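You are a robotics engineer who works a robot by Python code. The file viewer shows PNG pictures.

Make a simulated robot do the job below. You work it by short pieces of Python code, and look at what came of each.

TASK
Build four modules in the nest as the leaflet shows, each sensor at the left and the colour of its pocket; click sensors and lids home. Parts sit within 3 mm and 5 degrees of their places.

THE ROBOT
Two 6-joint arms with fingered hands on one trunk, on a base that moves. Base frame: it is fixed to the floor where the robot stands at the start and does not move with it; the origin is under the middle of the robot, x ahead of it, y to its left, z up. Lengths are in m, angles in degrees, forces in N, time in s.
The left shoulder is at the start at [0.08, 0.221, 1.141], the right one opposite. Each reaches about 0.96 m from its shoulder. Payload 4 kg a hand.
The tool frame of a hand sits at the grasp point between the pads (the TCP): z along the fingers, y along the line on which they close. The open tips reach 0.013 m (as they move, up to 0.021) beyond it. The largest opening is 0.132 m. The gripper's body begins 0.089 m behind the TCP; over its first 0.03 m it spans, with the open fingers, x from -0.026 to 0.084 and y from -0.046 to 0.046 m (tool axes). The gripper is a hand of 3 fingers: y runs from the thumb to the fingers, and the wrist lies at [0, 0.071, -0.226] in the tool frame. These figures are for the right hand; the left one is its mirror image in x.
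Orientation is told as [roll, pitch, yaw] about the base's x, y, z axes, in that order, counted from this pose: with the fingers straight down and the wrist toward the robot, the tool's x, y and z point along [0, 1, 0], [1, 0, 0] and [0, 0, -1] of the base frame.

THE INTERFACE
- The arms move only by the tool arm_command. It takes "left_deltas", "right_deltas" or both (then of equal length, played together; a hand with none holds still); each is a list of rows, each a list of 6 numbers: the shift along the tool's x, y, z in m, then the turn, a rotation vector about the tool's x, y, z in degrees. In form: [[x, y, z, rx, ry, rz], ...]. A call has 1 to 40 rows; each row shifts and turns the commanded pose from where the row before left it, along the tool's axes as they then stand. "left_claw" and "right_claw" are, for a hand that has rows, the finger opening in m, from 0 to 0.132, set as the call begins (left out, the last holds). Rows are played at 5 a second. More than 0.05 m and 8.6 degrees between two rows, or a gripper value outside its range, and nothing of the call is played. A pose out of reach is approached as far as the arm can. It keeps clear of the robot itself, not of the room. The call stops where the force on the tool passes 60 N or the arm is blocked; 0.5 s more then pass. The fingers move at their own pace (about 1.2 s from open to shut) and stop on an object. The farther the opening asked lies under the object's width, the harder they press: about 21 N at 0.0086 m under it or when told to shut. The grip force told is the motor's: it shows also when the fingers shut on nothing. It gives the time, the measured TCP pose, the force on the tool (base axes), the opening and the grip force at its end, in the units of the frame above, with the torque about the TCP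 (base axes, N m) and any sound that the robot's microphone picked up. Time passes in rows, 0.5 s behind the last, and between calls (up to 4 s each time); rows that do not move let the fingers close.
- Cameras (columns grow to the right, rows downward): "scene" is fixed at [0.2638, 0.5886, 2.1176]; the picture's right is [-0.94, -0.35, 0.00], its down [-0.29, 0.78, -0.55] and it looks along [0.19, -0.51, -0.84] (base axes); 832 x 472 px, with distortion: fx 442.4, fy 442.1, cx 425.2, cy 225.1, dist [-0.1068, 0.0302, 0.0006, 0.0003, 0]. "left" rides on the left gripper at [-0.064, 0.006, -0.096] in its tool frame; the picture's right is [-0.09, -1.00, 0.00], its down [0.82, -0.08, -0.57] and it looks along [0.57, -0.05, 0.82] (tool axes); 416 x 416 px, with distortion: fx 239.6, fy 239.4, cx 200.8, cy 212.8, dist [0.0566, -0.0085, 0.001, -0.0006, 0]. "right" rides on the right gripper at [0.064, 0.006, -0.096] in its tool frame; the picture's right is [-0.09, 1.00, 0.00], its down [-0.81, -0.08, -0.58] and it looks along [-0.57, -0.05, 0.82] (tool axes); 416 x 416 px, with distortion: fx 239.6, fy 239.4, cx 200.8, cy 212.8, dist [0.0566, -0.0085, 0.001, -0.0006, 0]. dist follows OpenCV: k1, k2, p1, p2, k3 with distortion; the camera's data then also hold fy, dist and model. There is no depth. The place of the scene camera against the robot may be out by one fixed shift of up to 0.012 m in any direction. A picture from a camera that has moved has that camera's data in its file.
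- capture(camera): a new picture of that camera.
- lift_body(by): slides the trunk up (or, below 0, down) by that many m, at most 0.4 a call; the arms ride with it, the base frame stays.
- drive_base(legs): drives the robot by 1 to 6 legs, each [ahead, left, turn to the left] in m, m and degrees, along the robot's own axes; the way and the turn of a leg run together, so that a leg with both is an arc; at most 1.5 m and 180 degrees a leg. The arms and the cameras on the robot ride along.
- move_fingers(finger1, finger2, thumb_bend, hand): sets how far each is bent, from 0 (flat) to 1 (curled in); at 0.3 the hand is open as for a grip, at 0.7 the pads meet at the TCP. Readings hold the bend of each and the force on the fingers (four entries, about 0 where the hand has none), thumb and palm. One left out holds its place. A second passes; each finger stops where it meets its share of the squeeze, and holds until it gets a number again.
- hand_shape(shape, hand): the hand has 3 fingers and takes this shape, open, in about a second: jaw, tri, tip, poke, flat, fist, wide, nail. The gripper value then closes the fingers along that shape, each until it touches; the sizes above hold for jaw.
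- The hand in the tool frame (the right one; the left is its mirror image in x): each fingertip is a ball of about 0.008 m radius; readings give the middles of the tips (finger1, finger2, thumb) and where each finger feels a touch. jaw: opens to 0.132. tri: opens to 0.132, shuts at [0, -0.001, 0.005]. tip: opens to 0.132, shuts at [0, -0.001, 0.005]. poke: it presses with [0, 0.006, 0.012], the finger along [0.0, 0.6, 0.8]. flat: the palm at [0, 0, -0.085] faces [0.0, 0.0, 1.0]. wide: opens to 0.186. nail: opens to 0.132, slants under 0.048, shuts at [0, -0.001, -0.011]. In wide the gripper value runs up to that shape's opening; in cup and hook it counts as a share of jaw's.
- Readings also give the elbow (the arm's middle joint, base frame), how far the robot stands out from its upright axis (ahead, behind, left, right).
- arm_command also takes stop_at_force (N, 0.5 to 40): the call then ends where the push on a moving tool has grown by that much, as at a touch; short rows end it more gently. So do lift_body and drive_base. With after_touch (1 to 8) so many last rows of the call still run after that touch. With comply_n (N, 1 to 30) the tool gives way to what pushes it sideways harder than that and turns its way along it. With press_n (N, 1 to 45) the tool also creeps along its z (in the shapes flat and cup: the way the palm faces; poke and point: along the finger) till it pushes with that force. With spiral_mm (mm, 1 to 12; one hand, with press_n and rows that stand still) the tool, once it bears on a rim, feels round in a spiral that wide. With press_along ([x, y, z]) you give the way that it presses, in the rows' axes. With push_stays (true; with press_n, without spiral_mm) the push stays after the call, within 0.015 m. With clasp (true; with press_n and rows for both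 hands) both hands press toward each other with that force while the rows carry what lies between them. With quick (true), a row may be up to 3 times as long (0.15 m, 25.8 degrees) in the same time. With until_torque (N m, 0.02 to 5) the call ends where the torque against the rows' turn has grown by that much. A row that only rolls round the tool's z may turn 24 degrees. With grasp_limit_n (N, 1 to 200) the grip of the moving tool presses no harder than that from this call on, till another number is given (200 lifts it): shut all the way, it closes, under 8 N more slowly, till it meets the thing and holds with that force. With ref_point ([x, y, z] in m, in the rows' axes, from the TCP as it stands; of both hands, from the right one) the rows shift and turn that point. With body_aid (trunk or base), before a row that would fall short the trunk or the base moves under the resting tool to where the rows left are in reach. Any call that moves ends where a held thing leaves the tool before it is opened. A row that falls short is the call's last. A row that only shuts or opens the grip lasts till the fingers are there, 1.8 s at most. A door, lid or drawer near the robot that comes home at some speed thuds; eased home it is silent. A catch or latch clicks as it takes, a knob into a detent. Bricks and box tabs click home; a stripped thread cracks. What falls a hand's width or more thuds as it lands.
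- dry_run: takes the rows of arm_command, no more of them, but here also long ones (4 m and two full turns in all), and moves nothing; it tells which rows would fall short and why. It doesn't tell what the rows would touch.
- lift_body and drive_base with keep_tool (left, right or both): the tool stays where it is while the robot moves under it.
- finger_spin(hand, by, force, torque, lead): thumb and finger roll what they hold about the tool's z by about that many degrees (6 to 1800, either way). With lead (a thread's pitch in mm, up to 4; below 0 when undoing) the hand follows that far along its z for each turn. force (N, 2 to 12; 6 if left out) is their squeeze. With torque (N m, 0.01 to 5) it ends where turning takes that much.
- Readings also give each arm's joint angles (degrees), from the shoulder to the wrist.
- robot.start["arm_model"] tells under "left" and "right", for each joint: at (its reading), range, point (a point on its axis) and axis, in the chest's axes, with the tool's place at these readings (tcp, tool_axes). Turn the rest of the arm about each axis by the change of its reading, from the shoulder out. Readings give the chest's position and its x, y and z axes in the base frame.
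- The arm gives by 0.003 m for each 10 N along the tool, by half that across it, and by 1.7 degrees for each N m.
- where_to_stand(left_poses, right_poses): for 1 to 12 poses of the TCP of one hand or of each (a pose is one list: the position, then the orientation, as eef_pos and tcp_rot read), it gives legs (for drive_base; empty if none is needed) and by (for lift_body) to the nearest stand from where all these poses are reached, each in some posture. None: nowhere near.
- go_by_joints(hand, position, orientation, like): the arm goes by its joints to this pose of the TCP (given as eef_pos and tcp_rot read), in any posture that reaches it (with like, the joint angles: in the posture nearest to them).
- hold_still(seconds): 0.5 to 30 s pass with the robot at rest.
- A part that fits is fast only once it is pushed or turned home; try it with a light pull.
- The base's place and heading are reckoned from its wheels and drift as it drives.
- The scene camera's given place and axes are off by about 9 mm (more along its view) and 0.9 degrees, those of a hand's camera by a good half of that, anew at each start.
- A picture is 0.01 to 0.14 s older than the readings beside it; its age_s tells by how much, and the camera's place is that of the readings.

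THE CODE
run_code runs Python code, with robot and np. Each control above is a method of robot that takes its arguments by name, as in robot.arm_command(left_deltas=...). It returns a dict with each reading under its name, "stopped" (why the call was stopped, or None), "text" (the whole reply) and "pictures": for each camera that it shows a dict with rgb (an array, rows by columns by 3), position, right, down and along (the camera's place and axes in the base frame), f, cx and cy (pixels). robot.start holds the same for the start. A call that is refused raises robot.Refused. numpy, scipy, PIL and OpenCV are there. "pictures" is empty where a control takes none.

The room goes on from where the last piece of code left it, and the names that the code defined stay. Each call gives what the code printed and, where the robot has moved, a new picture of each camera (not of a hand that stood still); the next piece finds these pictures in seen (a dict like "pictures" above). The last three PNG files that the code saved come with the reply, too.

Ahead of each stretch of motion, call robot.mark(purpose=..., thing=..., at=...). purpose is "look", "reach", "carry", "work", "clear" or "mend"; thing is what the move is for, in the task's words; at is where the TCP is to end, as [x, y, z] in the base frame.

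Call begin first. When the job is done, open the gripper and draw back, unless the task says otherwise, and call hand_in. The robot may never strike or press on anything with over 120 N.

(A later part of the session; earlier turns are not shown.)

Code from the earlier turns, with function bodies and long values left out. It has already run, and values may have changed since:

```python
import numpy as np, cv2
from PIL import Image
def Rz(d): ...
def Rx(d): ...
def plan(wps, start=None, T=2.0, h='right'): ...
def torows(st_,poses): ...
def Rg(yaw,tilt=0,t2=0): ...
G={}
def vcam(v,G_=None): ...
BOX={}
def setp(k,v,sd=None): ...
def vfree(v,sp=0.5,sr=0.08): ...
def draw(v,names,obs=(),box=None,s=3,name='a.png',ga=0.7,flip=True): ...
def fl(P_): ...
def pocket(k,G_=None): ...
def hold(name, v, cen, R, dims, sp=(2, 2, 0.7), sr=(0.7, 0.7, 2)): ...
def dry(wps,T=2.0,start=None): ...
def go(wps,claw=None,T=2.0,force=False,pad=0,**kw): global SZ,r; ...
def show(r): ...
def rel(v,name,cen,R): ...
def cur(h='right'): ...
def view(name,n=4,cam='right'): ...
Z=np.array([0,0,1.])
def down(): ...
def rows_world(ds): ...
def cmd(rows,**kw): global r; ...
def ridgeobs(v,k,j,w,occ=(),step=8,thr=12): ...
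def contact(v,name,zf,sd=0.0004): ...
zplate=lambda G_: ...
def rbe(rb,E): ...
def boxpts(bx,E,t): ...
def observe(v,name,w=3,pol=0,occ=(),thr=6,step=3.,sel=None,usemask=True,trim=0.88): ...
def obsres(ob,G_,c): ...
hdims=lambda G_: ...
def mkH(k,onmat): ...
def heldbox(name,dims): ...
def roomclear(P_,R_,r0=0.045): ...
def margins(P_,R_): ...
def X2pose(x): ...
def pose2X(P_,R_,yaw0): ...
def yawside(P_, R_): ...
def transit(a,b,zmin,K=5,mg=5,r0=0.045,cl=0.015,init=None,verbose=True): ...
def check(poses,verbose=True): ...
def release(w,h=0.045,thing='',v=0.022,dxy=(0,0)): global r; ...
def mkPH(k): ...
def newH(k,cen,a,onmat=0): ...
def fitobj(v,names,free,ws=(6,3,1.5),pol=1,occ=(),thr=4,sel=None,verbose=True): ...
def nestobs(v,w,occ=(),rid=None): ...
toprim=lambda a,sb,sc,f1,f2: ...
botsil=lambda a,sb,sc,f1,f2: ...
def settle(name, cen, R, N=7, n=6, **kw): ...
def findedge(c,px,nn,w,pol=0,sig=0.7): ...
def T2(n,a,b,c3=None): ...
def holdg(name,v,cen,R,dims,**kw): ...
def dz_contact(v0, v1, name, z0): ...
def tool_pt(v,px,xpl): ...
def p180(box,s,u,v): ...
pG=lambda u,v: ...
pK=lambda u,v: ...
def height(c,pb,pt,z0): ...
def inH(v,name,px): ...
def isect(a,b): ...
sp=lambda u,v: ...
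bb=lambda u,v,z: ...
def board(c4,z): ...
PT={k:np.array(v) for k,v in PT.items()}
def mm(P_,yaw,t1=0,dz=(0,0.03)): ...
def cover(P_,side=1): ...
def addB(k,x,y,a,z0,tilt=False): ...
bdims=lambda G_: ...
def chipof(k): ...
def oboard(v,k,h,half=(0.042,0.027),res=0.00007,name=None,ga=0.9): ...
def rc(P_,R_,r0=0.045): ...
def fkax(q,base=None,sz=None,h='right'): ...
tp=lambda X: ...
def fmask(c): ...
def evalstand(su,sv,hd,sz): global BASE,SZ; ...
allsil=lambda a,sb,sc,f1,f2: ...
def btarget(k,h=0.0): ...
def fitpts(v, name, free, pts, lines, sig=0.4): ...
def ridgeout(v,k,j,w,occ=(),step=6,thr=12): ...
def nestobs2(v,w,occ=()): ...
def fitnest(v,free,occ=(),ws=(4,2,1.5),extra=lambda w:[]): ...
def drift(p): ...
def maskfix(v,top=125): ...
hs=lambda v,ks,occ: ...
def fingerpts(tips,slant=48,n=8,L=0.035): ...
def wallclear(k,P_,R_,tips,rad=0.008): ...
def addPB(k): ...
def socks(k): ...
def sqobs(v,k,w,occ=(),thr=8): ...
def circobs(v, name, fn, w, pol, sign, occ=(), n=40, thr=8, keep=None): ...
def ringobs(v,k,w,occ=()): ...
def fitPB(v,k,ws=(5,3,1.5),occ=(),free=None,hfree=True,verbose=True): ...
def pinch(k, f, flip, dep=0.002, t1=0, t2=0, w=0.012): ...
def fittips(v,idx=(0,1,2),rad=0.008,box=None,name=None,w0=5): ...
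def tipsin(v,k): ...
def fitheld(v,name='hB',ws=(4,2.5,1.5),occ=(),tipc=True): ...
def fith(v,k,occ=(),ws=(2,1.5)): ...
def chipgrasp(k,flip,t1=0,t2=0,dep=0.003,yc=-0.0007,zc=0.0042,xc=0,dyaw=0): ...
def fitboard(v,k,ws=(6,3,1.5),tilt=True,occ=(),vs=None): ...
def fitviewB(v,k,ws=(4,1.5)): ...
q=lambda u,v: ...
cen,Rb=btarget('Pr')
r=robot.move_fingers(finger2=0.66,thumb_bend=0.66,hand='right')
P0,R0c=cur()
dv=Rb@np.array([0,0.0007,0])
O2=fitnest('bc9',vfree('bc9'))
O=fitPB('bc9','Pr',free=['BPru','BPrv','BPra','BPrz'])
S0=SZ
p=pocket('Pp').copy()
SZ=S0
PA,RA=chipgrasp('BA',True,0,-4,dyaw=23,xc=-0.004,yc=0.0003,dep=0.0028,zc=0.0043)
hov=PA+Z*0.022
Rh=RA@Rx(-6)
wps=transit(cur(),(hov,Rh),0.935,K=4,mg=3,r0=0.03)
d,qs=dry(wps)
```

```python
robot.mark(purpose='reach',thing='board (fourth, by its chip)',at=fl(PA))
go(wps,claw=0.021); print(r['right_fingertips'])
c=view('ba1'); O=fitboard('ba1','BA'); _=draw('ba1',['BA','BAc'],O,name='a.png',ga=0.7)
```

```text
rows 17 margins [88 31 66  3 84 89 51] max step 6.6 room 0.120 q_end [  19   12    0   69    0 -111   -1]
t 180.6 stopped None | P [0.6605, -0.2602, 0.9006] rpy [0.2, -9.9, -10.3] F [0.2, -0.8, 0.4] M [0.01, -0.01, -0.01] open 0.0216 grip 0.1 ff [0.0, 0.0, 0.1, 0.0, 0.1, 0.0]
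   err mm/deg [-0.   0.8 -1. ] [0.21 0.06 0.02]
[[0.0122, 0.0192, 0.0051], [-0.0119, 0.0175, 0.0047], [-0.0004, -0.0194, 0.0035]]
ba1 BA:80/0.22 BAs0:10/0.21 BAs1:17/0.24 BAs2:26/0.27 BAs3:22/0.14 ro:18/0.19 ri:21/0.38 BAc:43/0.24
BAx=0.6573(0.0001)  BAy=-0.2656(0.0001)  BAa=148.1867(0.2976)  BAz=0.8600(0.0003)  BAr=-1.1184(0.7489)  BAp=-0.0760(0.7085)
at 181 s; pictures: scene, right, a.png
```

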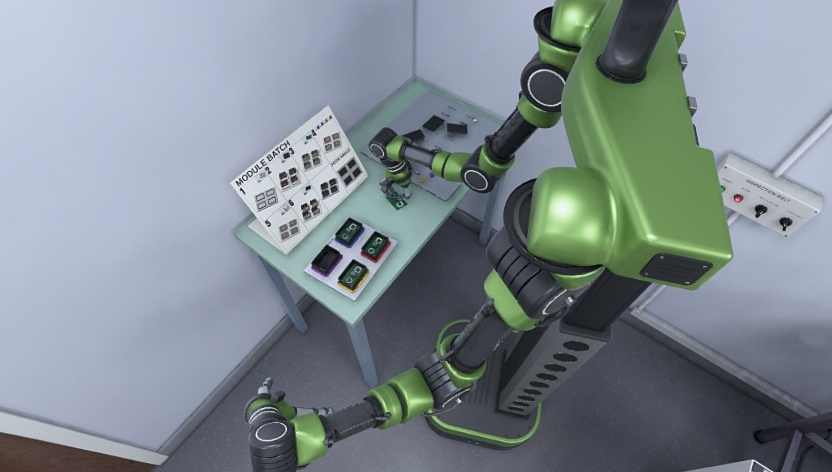

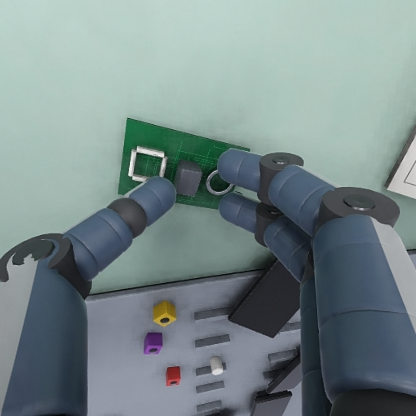

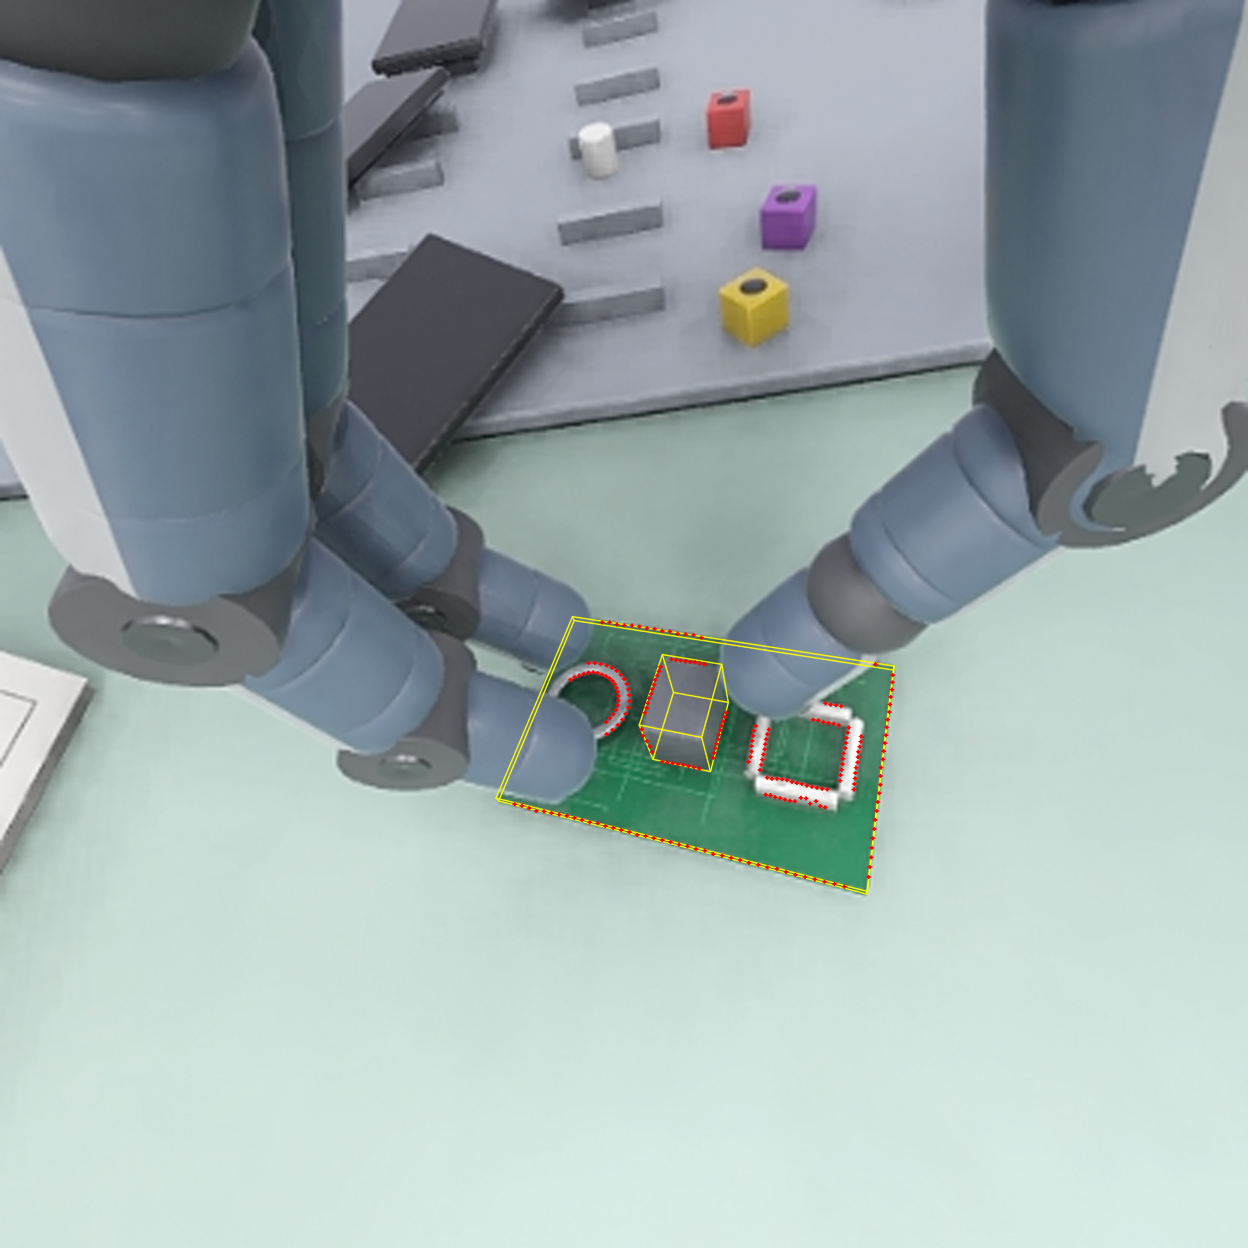

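```python
G.update(BAr=0,BAp=0,BAz=0.8602); O=fitboard('ba1','BA',ws=(1.5,),tilt=False)
PA,RA=chipgrasp('BA',True,0,-4,dyaw=23,xc=-0.004,yc=0.0003,dep=0.0026,zc=0.0043)
go([(PA+Z*0.009,RA@Rx(-1),0.005,3),(PA,RA,0.004)],T=1); print(r['right_fingertips'],r.get('right_touch'))
c=view('ba2'); O=fitviewB('ba2','BA'); print('tool err',np.round(RA.T@(cur()[0]-PA)*1e3,2),tipsin('ba2','BAc')); _=draw('ba2',['BA','BAc'],O,box=(100,90,330,250),s=6,name='a.png',ga=0.7)
```

```text
ba1 BA:80/0.38 BAs0:10/0.32 BAs1:17/0.24 BAs2:26/0.23 BAs3:24/0.14 ro:18/0.22 ri:21/0.35 BAc:44/0.21
BAx=0.6573(0.0001)  BAy=-0.2656(0.0001)  BAa=148.2765(0.1990)
rows 6 margins [ 88  36  80   3  95 169  30] max step 3.3 room 0.105 q_end [  19   18    0   56   -2 -110   -2]
t 182.4 stopped None | P [0.6574, -0.2622, 0.881] rpy [-0.3, -4.2, -8.8] F [-0.2, 0.3, 7.1] M [0.0, 0.13, -0.01] open 0.0216 grip 0.0 ff [0.0, 0.0, 0.0, 0.0, 7.2, 0.0]
   err mm/deg [-0.8 -0.1  2.1] [-0.33 -0.15 -0.1 ]
[[0.0122, 0.0192, 0.0051], [-0.0119, 0.0175, 0.0047], [0.0006, -0.0181, 0.0032]] [None, None, [-0.0045, -0.0189, 0.0146]]
ba2 BA:65/0.35 BAs0:2/0.22 BAs1:11/0.08 BAs2:30/0.31 BAs3:25/0.15 ro:4/0.39 ri:1/0.31
ba2_d3=0.2206(0.1143)  ba2_d4=0.3539(0.1433)  ba2_d5=0.5345(0.3393)
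tool err [-0.22 -0.2  -2.62] [[-10.9, -21.9, 0.5], [-18.7, 1.0, 0.9], [19.0, 3.3, -0.2]]
at 182 s; pictures: scene, right, a.png
```

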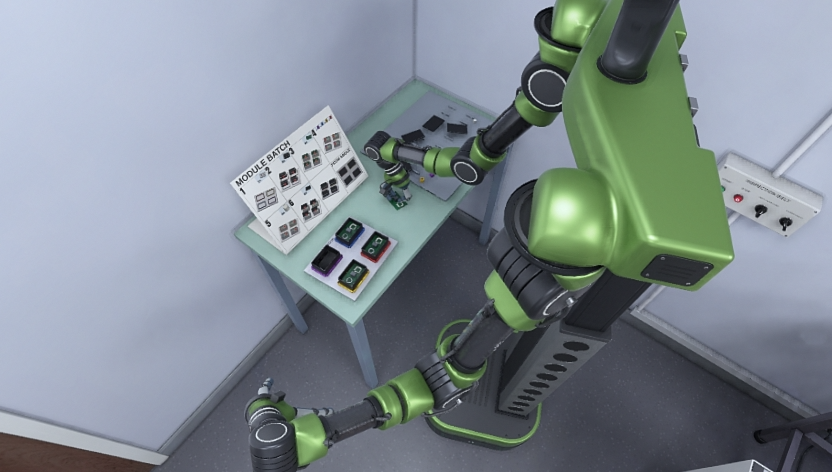

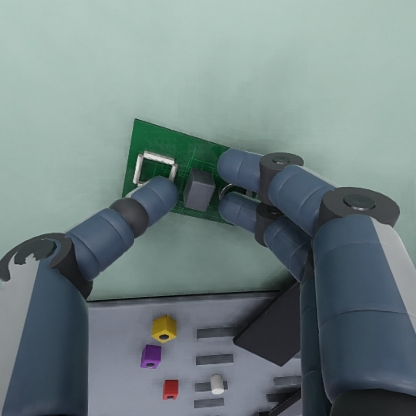

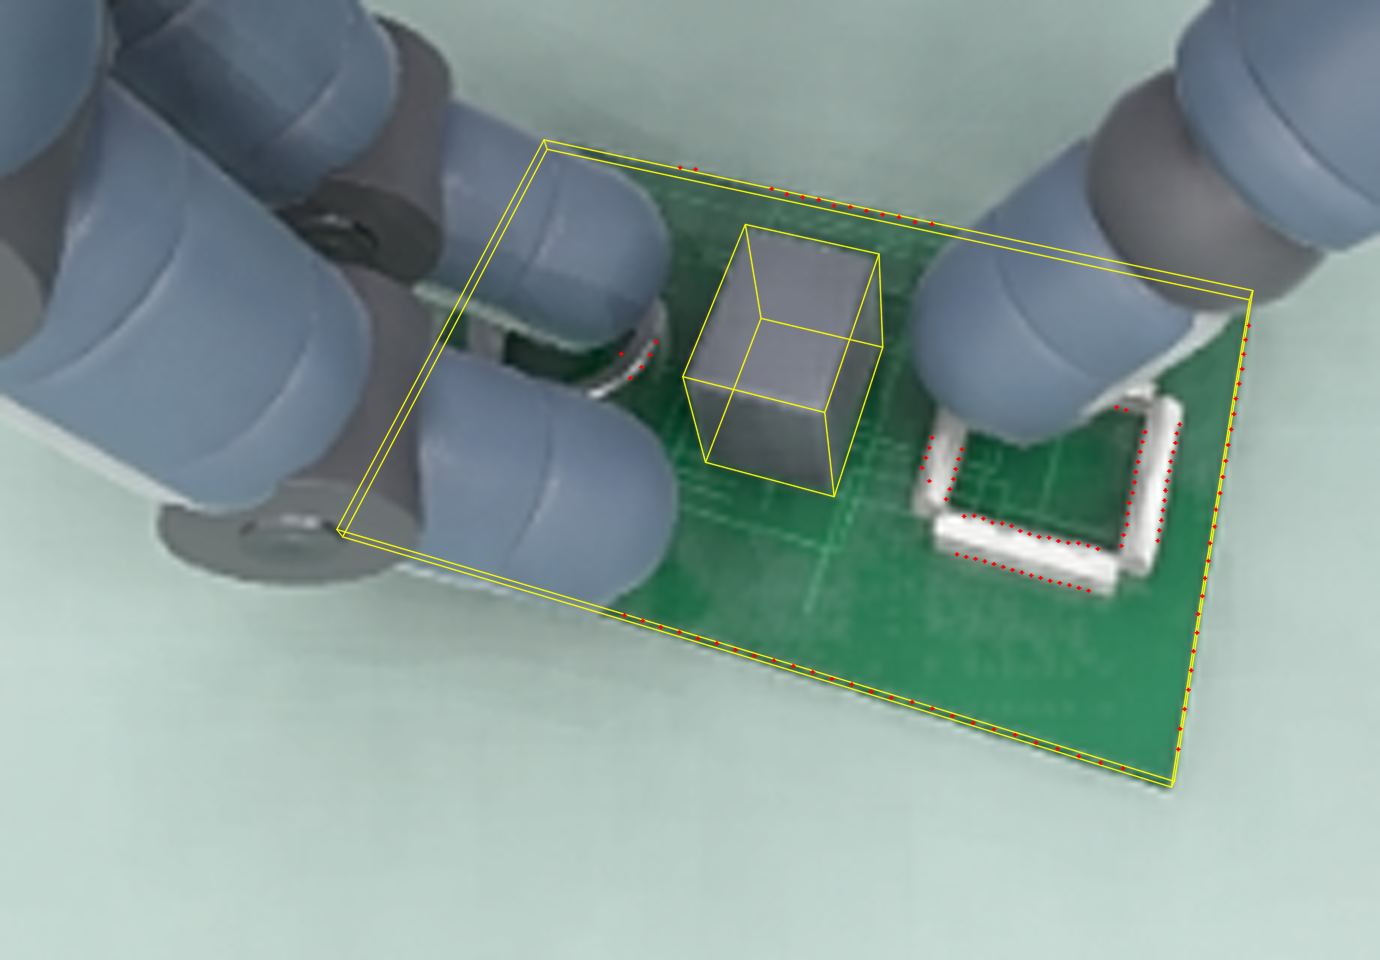

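```python
P0,R0c=cur(); piv=P0+R0c@np.array([0,-0.016,0.004]); Rn=R0c@Rx(2.2); Pn=piv-Rn@np.array([0,-0.016,0.004])+Z*0.0008
rows=torows((P0,R0c),[(Pn,Rn)])+[[0.]*6]*4
cmd(rows,right_claw=0.0,grasp_limit_n=6); print(r['right_fingertips'],r.get('right_touch'))
c=view('ba3'); setp('BAz',0.8602,0.0007); setp('BAr',0,3); setp('BAp',0,3); O=fitboard('ba3','BA',ws=(8,4,1.5)); print(tipsin('ba3','BAc')); _=draw('ba3',['BA','BAc'],O,box=(100,90,330,250),s=6,name='a.png',ga=0.7)
```

```text
t 183.9 stopped None | P [0.6585, -0.2641, 0.8804] rpy [-0.3, -2.2, -8.8] F [0.3, 0.9, 3.0] M [0.0, 0.09, 0.04] open 0.0063 grip 4.9 ff [2.2, 2.3, 0.0, 0.0, 6.0, 0.0]
[[0.0119, 0.0084, 0.0046], [-0.0125, 0.015, 0.0047], [-0.0003, -0.0105, 0.0041]] [[0.0058, 0.005, 0.0046], [-0.0091, 0.0086, 0.0062], [-0.0038, -0.0121, 0.0136]]
ba3 BA:42/0.20 BAs0:12/0.19 BAs1:2/1.04 BAs2:26/0.32 BAs3:5/0.12 BAc:6/0.17
BAx=0.6583(0.0002)  BAy=-0.2661(0.0002)  BAa=147.8724(0.7042)  BAz=0.8597(0.0005)  BAr=-0.0446(0.7829)  BAp=1.6491(1.6500)
[[-1.4, -15.8, -0.6], [-17.1, 3.9, -0.8], [11.1, 2.8, -0.4]]
at 184 s; pictures: scene, right, a.png
```

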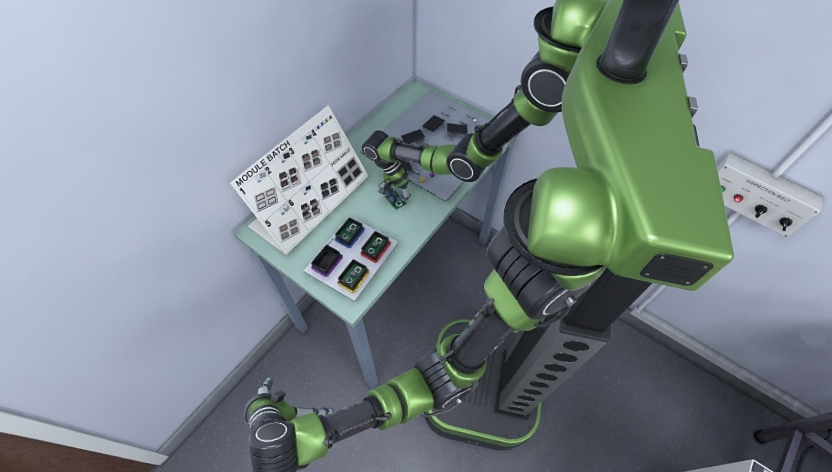

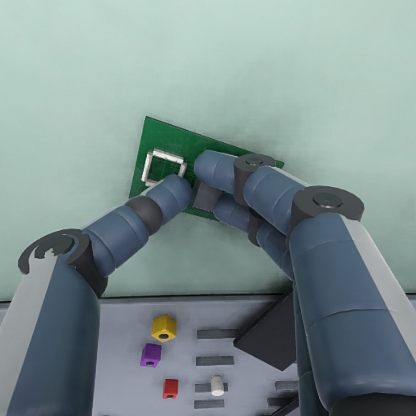

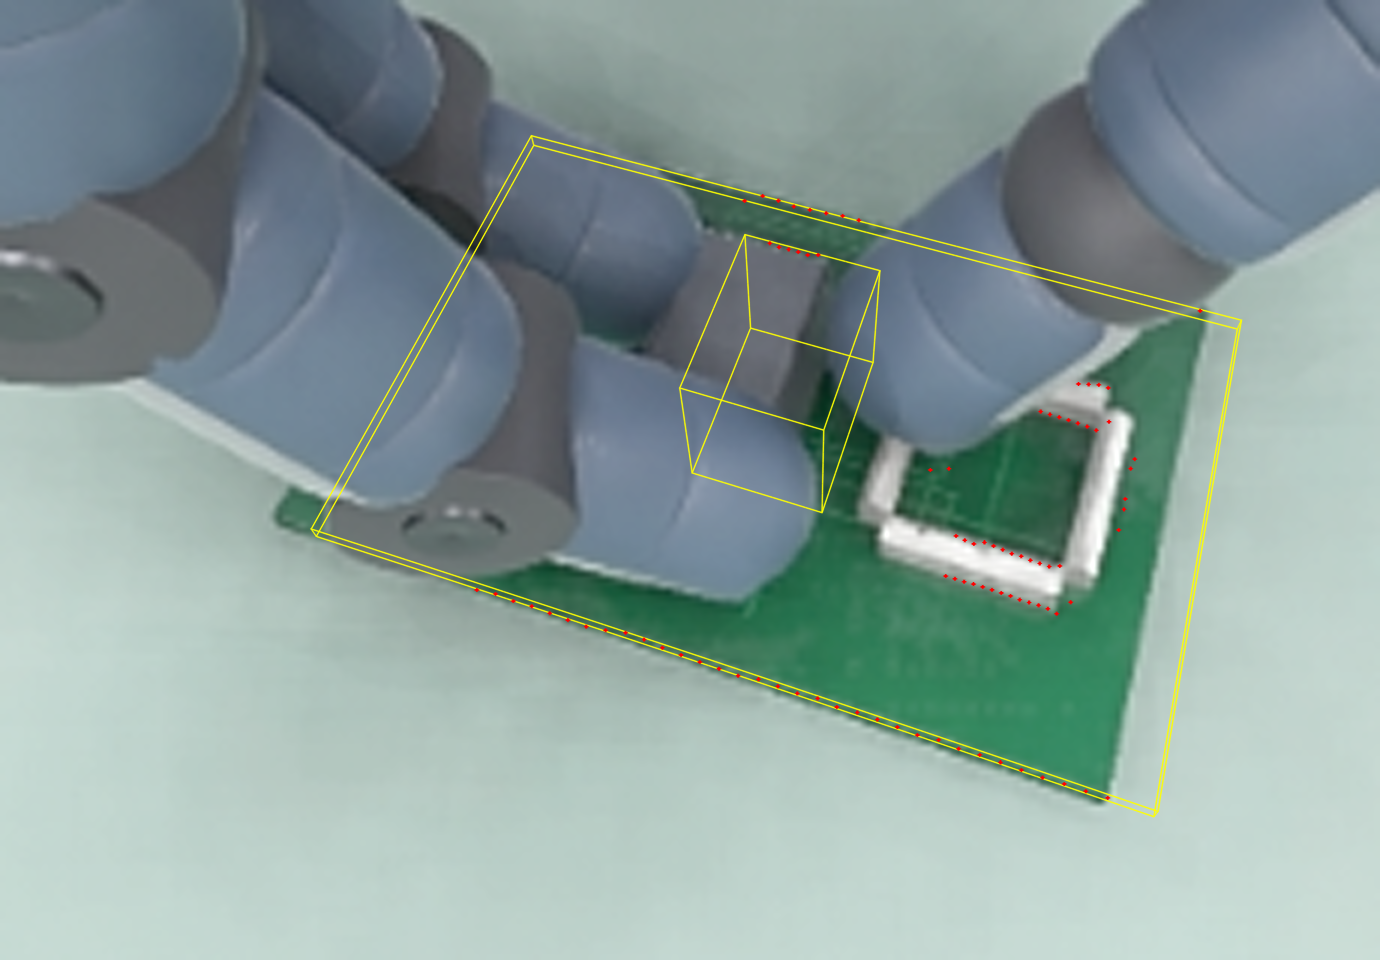

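```python
bx=(100,90,330,250); q=lambda u,v:np.array(p180(bx,6,u,v))
fitpts('ba3','BA',['BA'+n for n in 'xyazrp'],[('BA',(1,-1,-1),q(1106,805)),('BA',(1,1,1),q(1206,311)),('BA',(-1,-1,-1),q(274,522))],[('BA',(-1,1,1),(1,1,1),q(720,183)),('BA',(-1,1,1),(1,1,1),q(860,220))])
O=fitboard('ba3','BA',ws=(2,1.5)); print(tipsin('ba3','BAc')); _=draw('ba3',['BA','BAc'],O,box=bx,s=6,name='a.png',ga=0.7)
c=vcam('ba3'); b=BOX['BA'](G,c); print(np.round((c['Pt']+np.array(r['right_touch'])@c['Rt'].T-b[0])@b[1]*1e3-[-1,0,0.8],1)); fittips('ba3')
_=draw('bc1',[],box=(130,130,240,195),s=12,name='b.png',ga=0.8)
```

```text
res [ 0.  -0.   0.1  0.  -0.1  0.   0.   0. ]
BAx=0.6615(0.0001)  BAy=-0.2676(0.0002)  BAa=147.4408(0.3087)  BAz=0.8607(0.0003)  BAr=-0.3098(0.6403)  BAp=1.3365(0.8625)
ba3 BA:68/0.21 BAs0:6/0.08 BAs1:9/0.30 BAs2:30/0.22 BAs3:25/0.19 BAc:9/0.12
BAx=0.6614(0.0001)  BAy=-0.2679(0.0002)  BAa=147.2404(0.3719)  BAz=0.8600(0.0004)  BAr=-0.2543(0.7483)  BAp=0.2817(0.9504)
[[2.8, -15.8, -0.8], [-13.2, 3.8, -0.6], [15.1, 3.0, -0.8]]
[[ 3.4 -8.8 14.5]
 [-6.   3.3 13.2]
 [14.9  6.8  5.1]]
0 [12.   7.5  4.2] res 0.14 | 1 [-12.   15.2   3.3] res 0.40 | 2 [  0.  -10.8   5.1] res 0.11 |
at 184 s; pictures: a.png, b.png
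```

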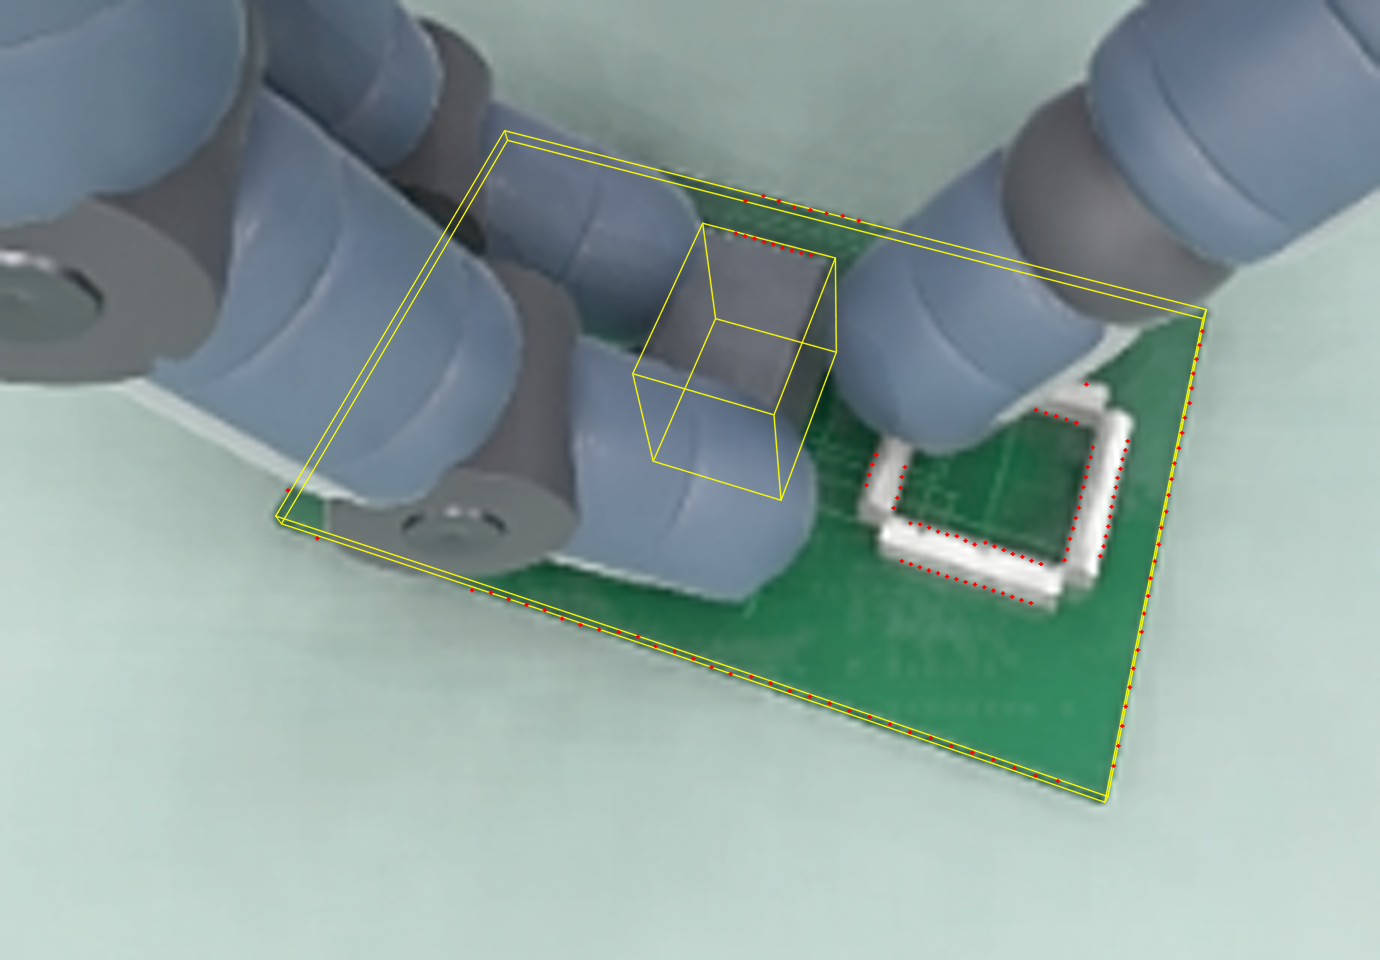

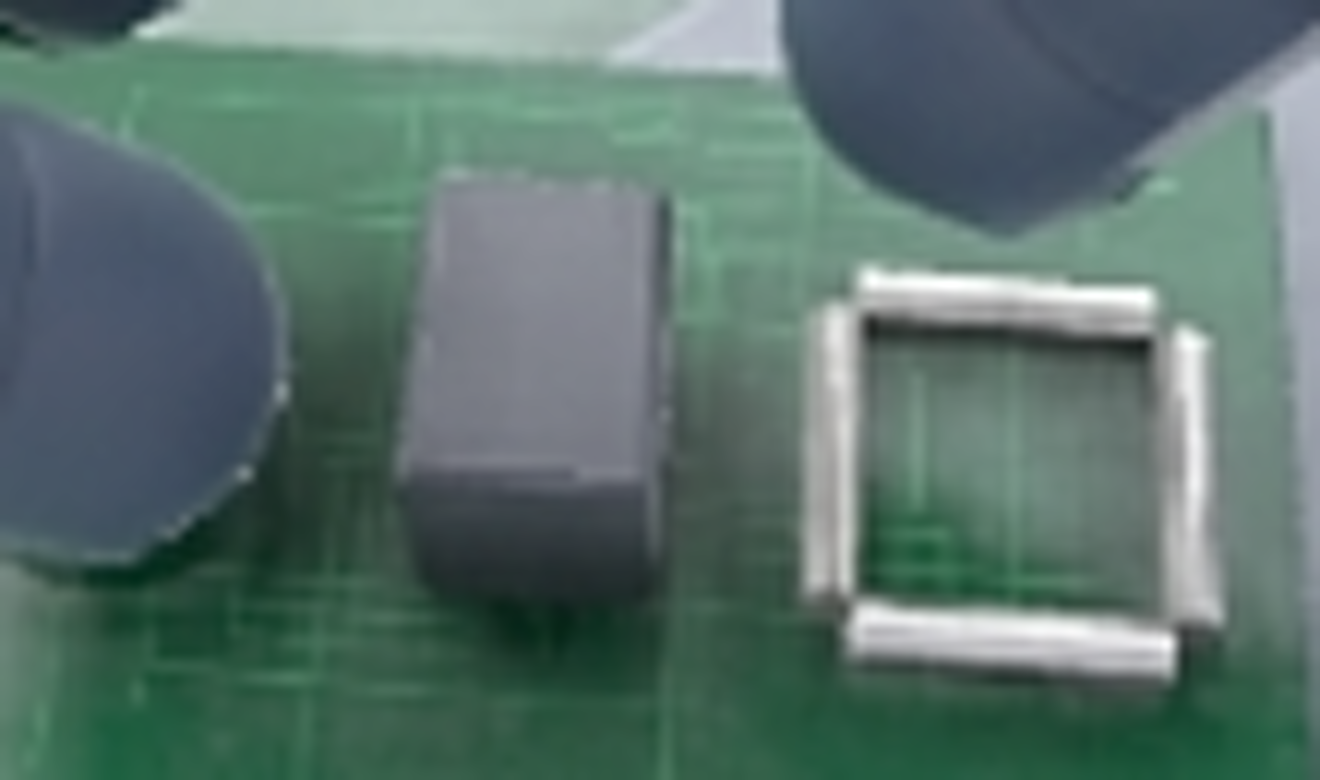

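```python
P0,R0c=cur(); nail=np.array([-0.004,-0.012,0.0136]); piv=P0+R0c@nail; Rn=R0c@Rx(5.0); Pn=piv-Rn@nail+Z*0.0003
print(np.round(margins(Pn,Rn)[0]))
st_,poses=plan([(Pn,Rn,0.01,2.6)],T=1); cmd(torows(st_,poses),grasp_limit_n=2.5); print(r['right_fingertips'],r.get('right_touch'))
c=view('ba4'); O=fitboard('ba4','BA',ws=(5,3,1.5)); print(tipsin('ba4','BAc')); _=draw('ba4',['BA','BAc'],O,box=(100,90,330,250),s=6,name='a.png',ga=0.7)
```

```text
[ 88.  48. 104.   4.  96. 170.  15.]
t 184.9 stopped None | P [0.6619, -0.2633, 0.8795] rpy [-0.2, 2.9, -8.8] F [0.2, 0.2, 4.4] M [-0.04, -0.03, -0.02] open 0.007 grip 2.3 ff [0.9, 4.9, 0.1, 0.0, 1.8, 0.1]
[[0.0126, 0.0079, 0.0053], [-0.0124, 0.0134, 0.0041], [-0.0003, -0.0102, 0.0029]] [[0.0052, 0.0039, 0.0044], [-0.0116, 0.0127, 0.0095], [-0.0035, -0.0047, 0.0059]]
ba4 BA:66/0.20 BAs0:9/0.06 BAs1:8/0.27 BAs2:30/0.21 BAs3:24/0.12 BAc:7/0.10
BAx=0.6626(0.0002)  BAy=-0.2671(0.0002)  BAa=146.9158(0.3889)  BAz=0.8597(0.0005)  BAr=-0.2448(0.7569)  BAp=0.1631(0.8948)
[[1.8, -17.3, -3.0], [-13.5, 3.2, -1.9], [12.9, 1.8, 0.5]]
at 185 s; pictures: scene, right, a.png
```

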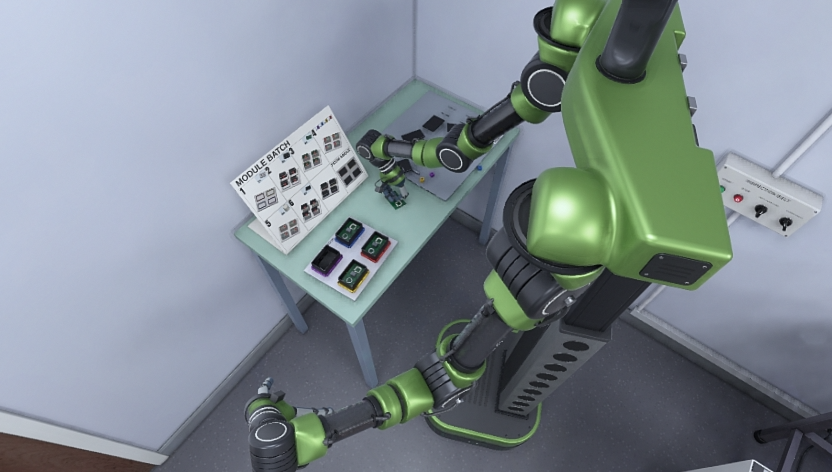

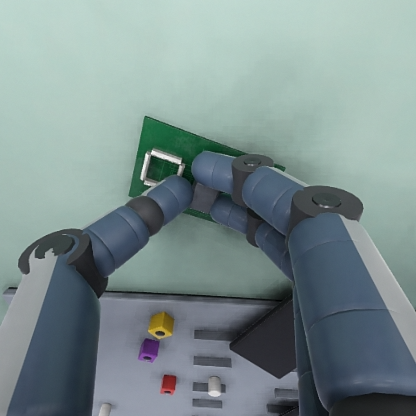

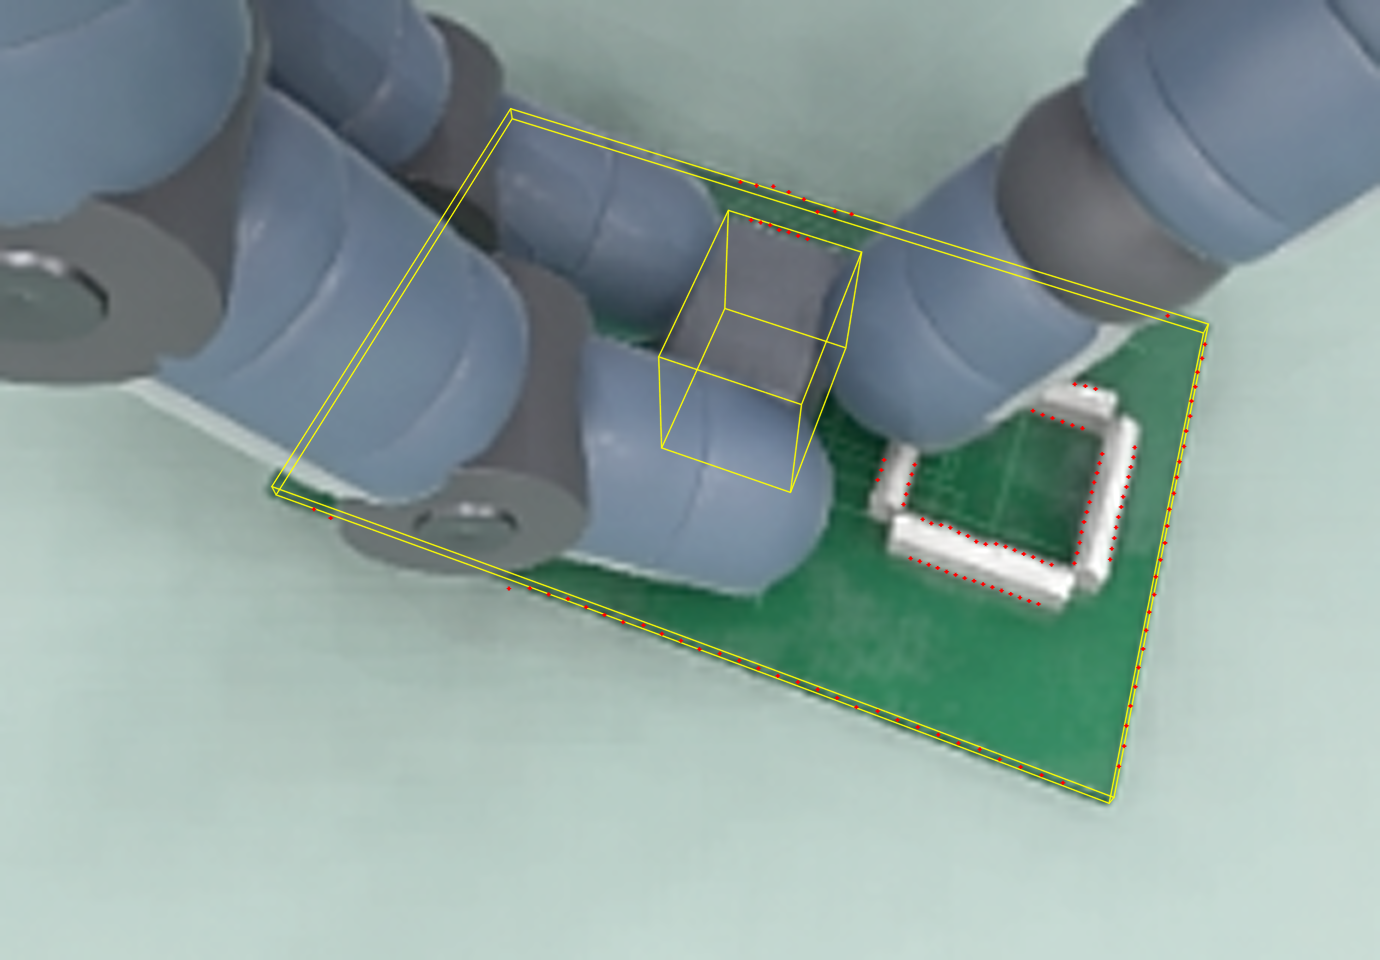

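```python
b=BOX['BA'](G,None); hold('hB','ba4',b[0],b[1],bdims,sp=(1.5,1.5,1.0),sr=(4,4,4))
P0,R0c=cur(); f2=np.array([-0.012,0.013,0.004]); piv=P0+R0c@f2; Rn=R0c@Rx(-1.8); Pn=piv-Rn@f2
cen,Rb=btarget('Pp'); robot.mark(purpose='carry',thing='board to the purple housing',at=fl(cen+Z*0.018))
st_,poses=plan([(Pn+Z*0.006,Rn,0.005),(Pn+Z*0.022+[0,0.01,0],Rn@Rz(-8)@Rx(-7),0.012,5)],start=(Pn,Rn),T=1); w,qs=check(poses); assert w>0.3
rows=torows((P0,R0c),[(Pn,Rn)]*4+poses); print(robot.dry_run(right_deltas=rows)['text'][:60])
cmd(rows,grasp_limit_n=6); print(r['right_fingertips'],r.get('right_touch'))
c=view('ba5'); O=fitheld('ba5',ws=(6,3,1.5),tipc=False); _=draw('ba5',['hB','hBc'],O,box=(100,90,330,250),s=6,name='a.png',ga=0.7)
```

```text
rows 5 margins [ 89  38  83   2  96 163  18] max step 6.4 room 0.097 q_end [  17   15    0   64   -5 -113   -9]
every row is in reach
right fingertips at the last pose, as 
t 187.1 stopped None | P [0.6598, -0.2534, 0.9008] rpy [0.2, -5.7, -1.0] F [0.8, -0.4, 0.6] M [-0.03, 0.01, 0.0] open 0.006 grip 6.2 ff [1.2, 3.5, 0.1, 0.1, 4.3, 0.1]
[[0.012, 0.0055, 0.0036], [-0.012, 0.0124, 0.0054], [-0.0001, -0.0094, 0.003]] [[0.0054, 0.0027, 0.0032], [-0.0096, 0.0079, 0.0055], [-0.0021, -0.0043, 0.0049]]
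ba5 hB:76/0.15 hBs0:9/0.14 hBs1:8/0.10 hBs2:30/0.08 hBs3:24/0.11 hBc:8/0.04
inhand d [-0.16 -0.45  0.04 -0.55 -1.93  0.03] tips [[4.3, -15.5, -1.4], [-11.8, 3.6, -2.7], [13.0, 1.6, -0.0]]
at 187 s; pictures: scene, right, a.png
```

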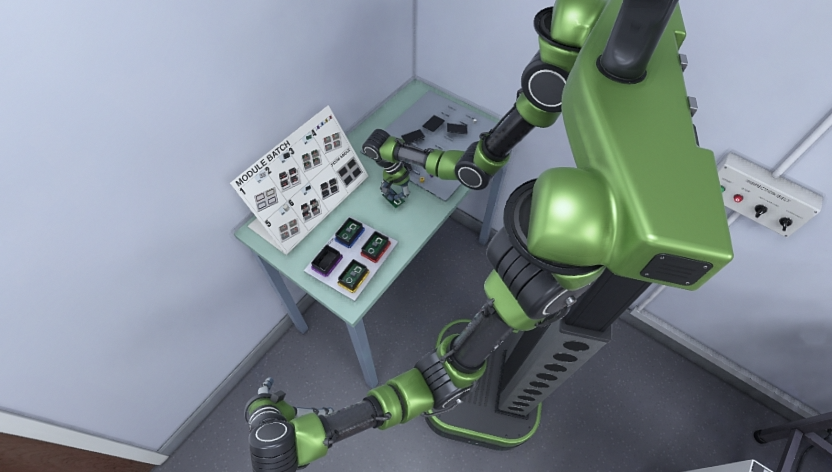

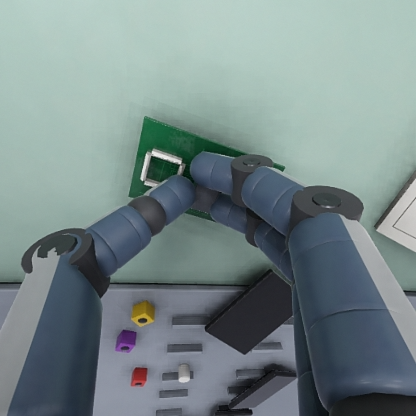

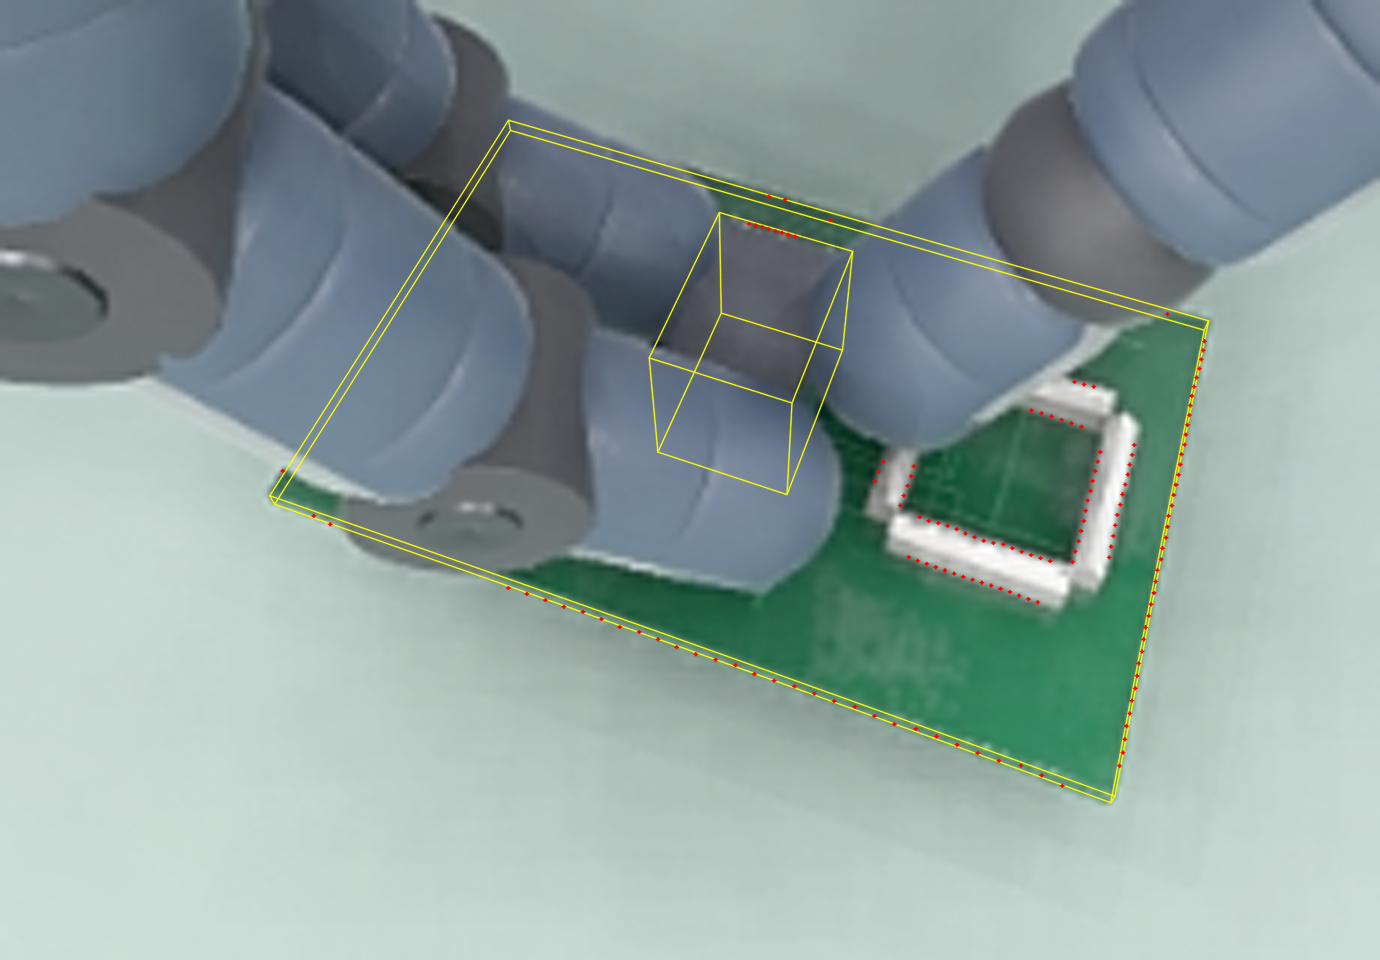

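```python
setp('cs',0.014,0.001); setp('ch',0.013,0.0015)
sdims=lambda G_:((G_['cs']/2,G_['cs']/2,G_['ch']/2),0.0004)
def addS(k,x,y,a,z0):
    setp(k+'x',x,0.01);setp(k+'y',y,0.01);setp(k+'a',a,20);setp(k+'z',z0,0.0006)
    BOX[k]=lambda G_,c:(np.array([G_[k+'x'],G_[k+'y'],G_[k+'z']+G_['ch']/2]),Rz(G_[k+'a']))+sdims(G_)
SPOL={'Sy':-np.array([0.4,0.3,-0.7]),'Sp':-np.array([0.3,-0.8,0.5]),'Sr':-np.array([0.8,-0.4,-0.4]),'Sb':-np.array([-0.6,-0.1,0.7])}
for k,a in (('Sy',30),('Sp',-20),('Sr',-15)): addS(k,PT[k][0],PT[k][1],a,0.8687)
addS('Sb',PT['Sb'][0],PT['Sb'][1],0,0.8605)
ims=[]
for v,bx in (('ba1',(140,285,210,395)),('ba3',(130,300,200,410)),('ba5',(105,290,175,400))):
    ims.append(draw(v,['Sy','Sp','Sr'],box=bx,s=7,name=None,ga=0.8))
Image.fromarray(np.hstack(ims)).save('a.png')
a=draw('bc1',['Sp'],box=(5,145,75,205),s=10,name=None); b=draw('bc2',['Sp'],box=(0,170,70,230),s=10,name=None); Image.fromarray(np.hstack([a,b])).save('b.png')
```

```text
at 187 s; pictures: a.png, b.png
```

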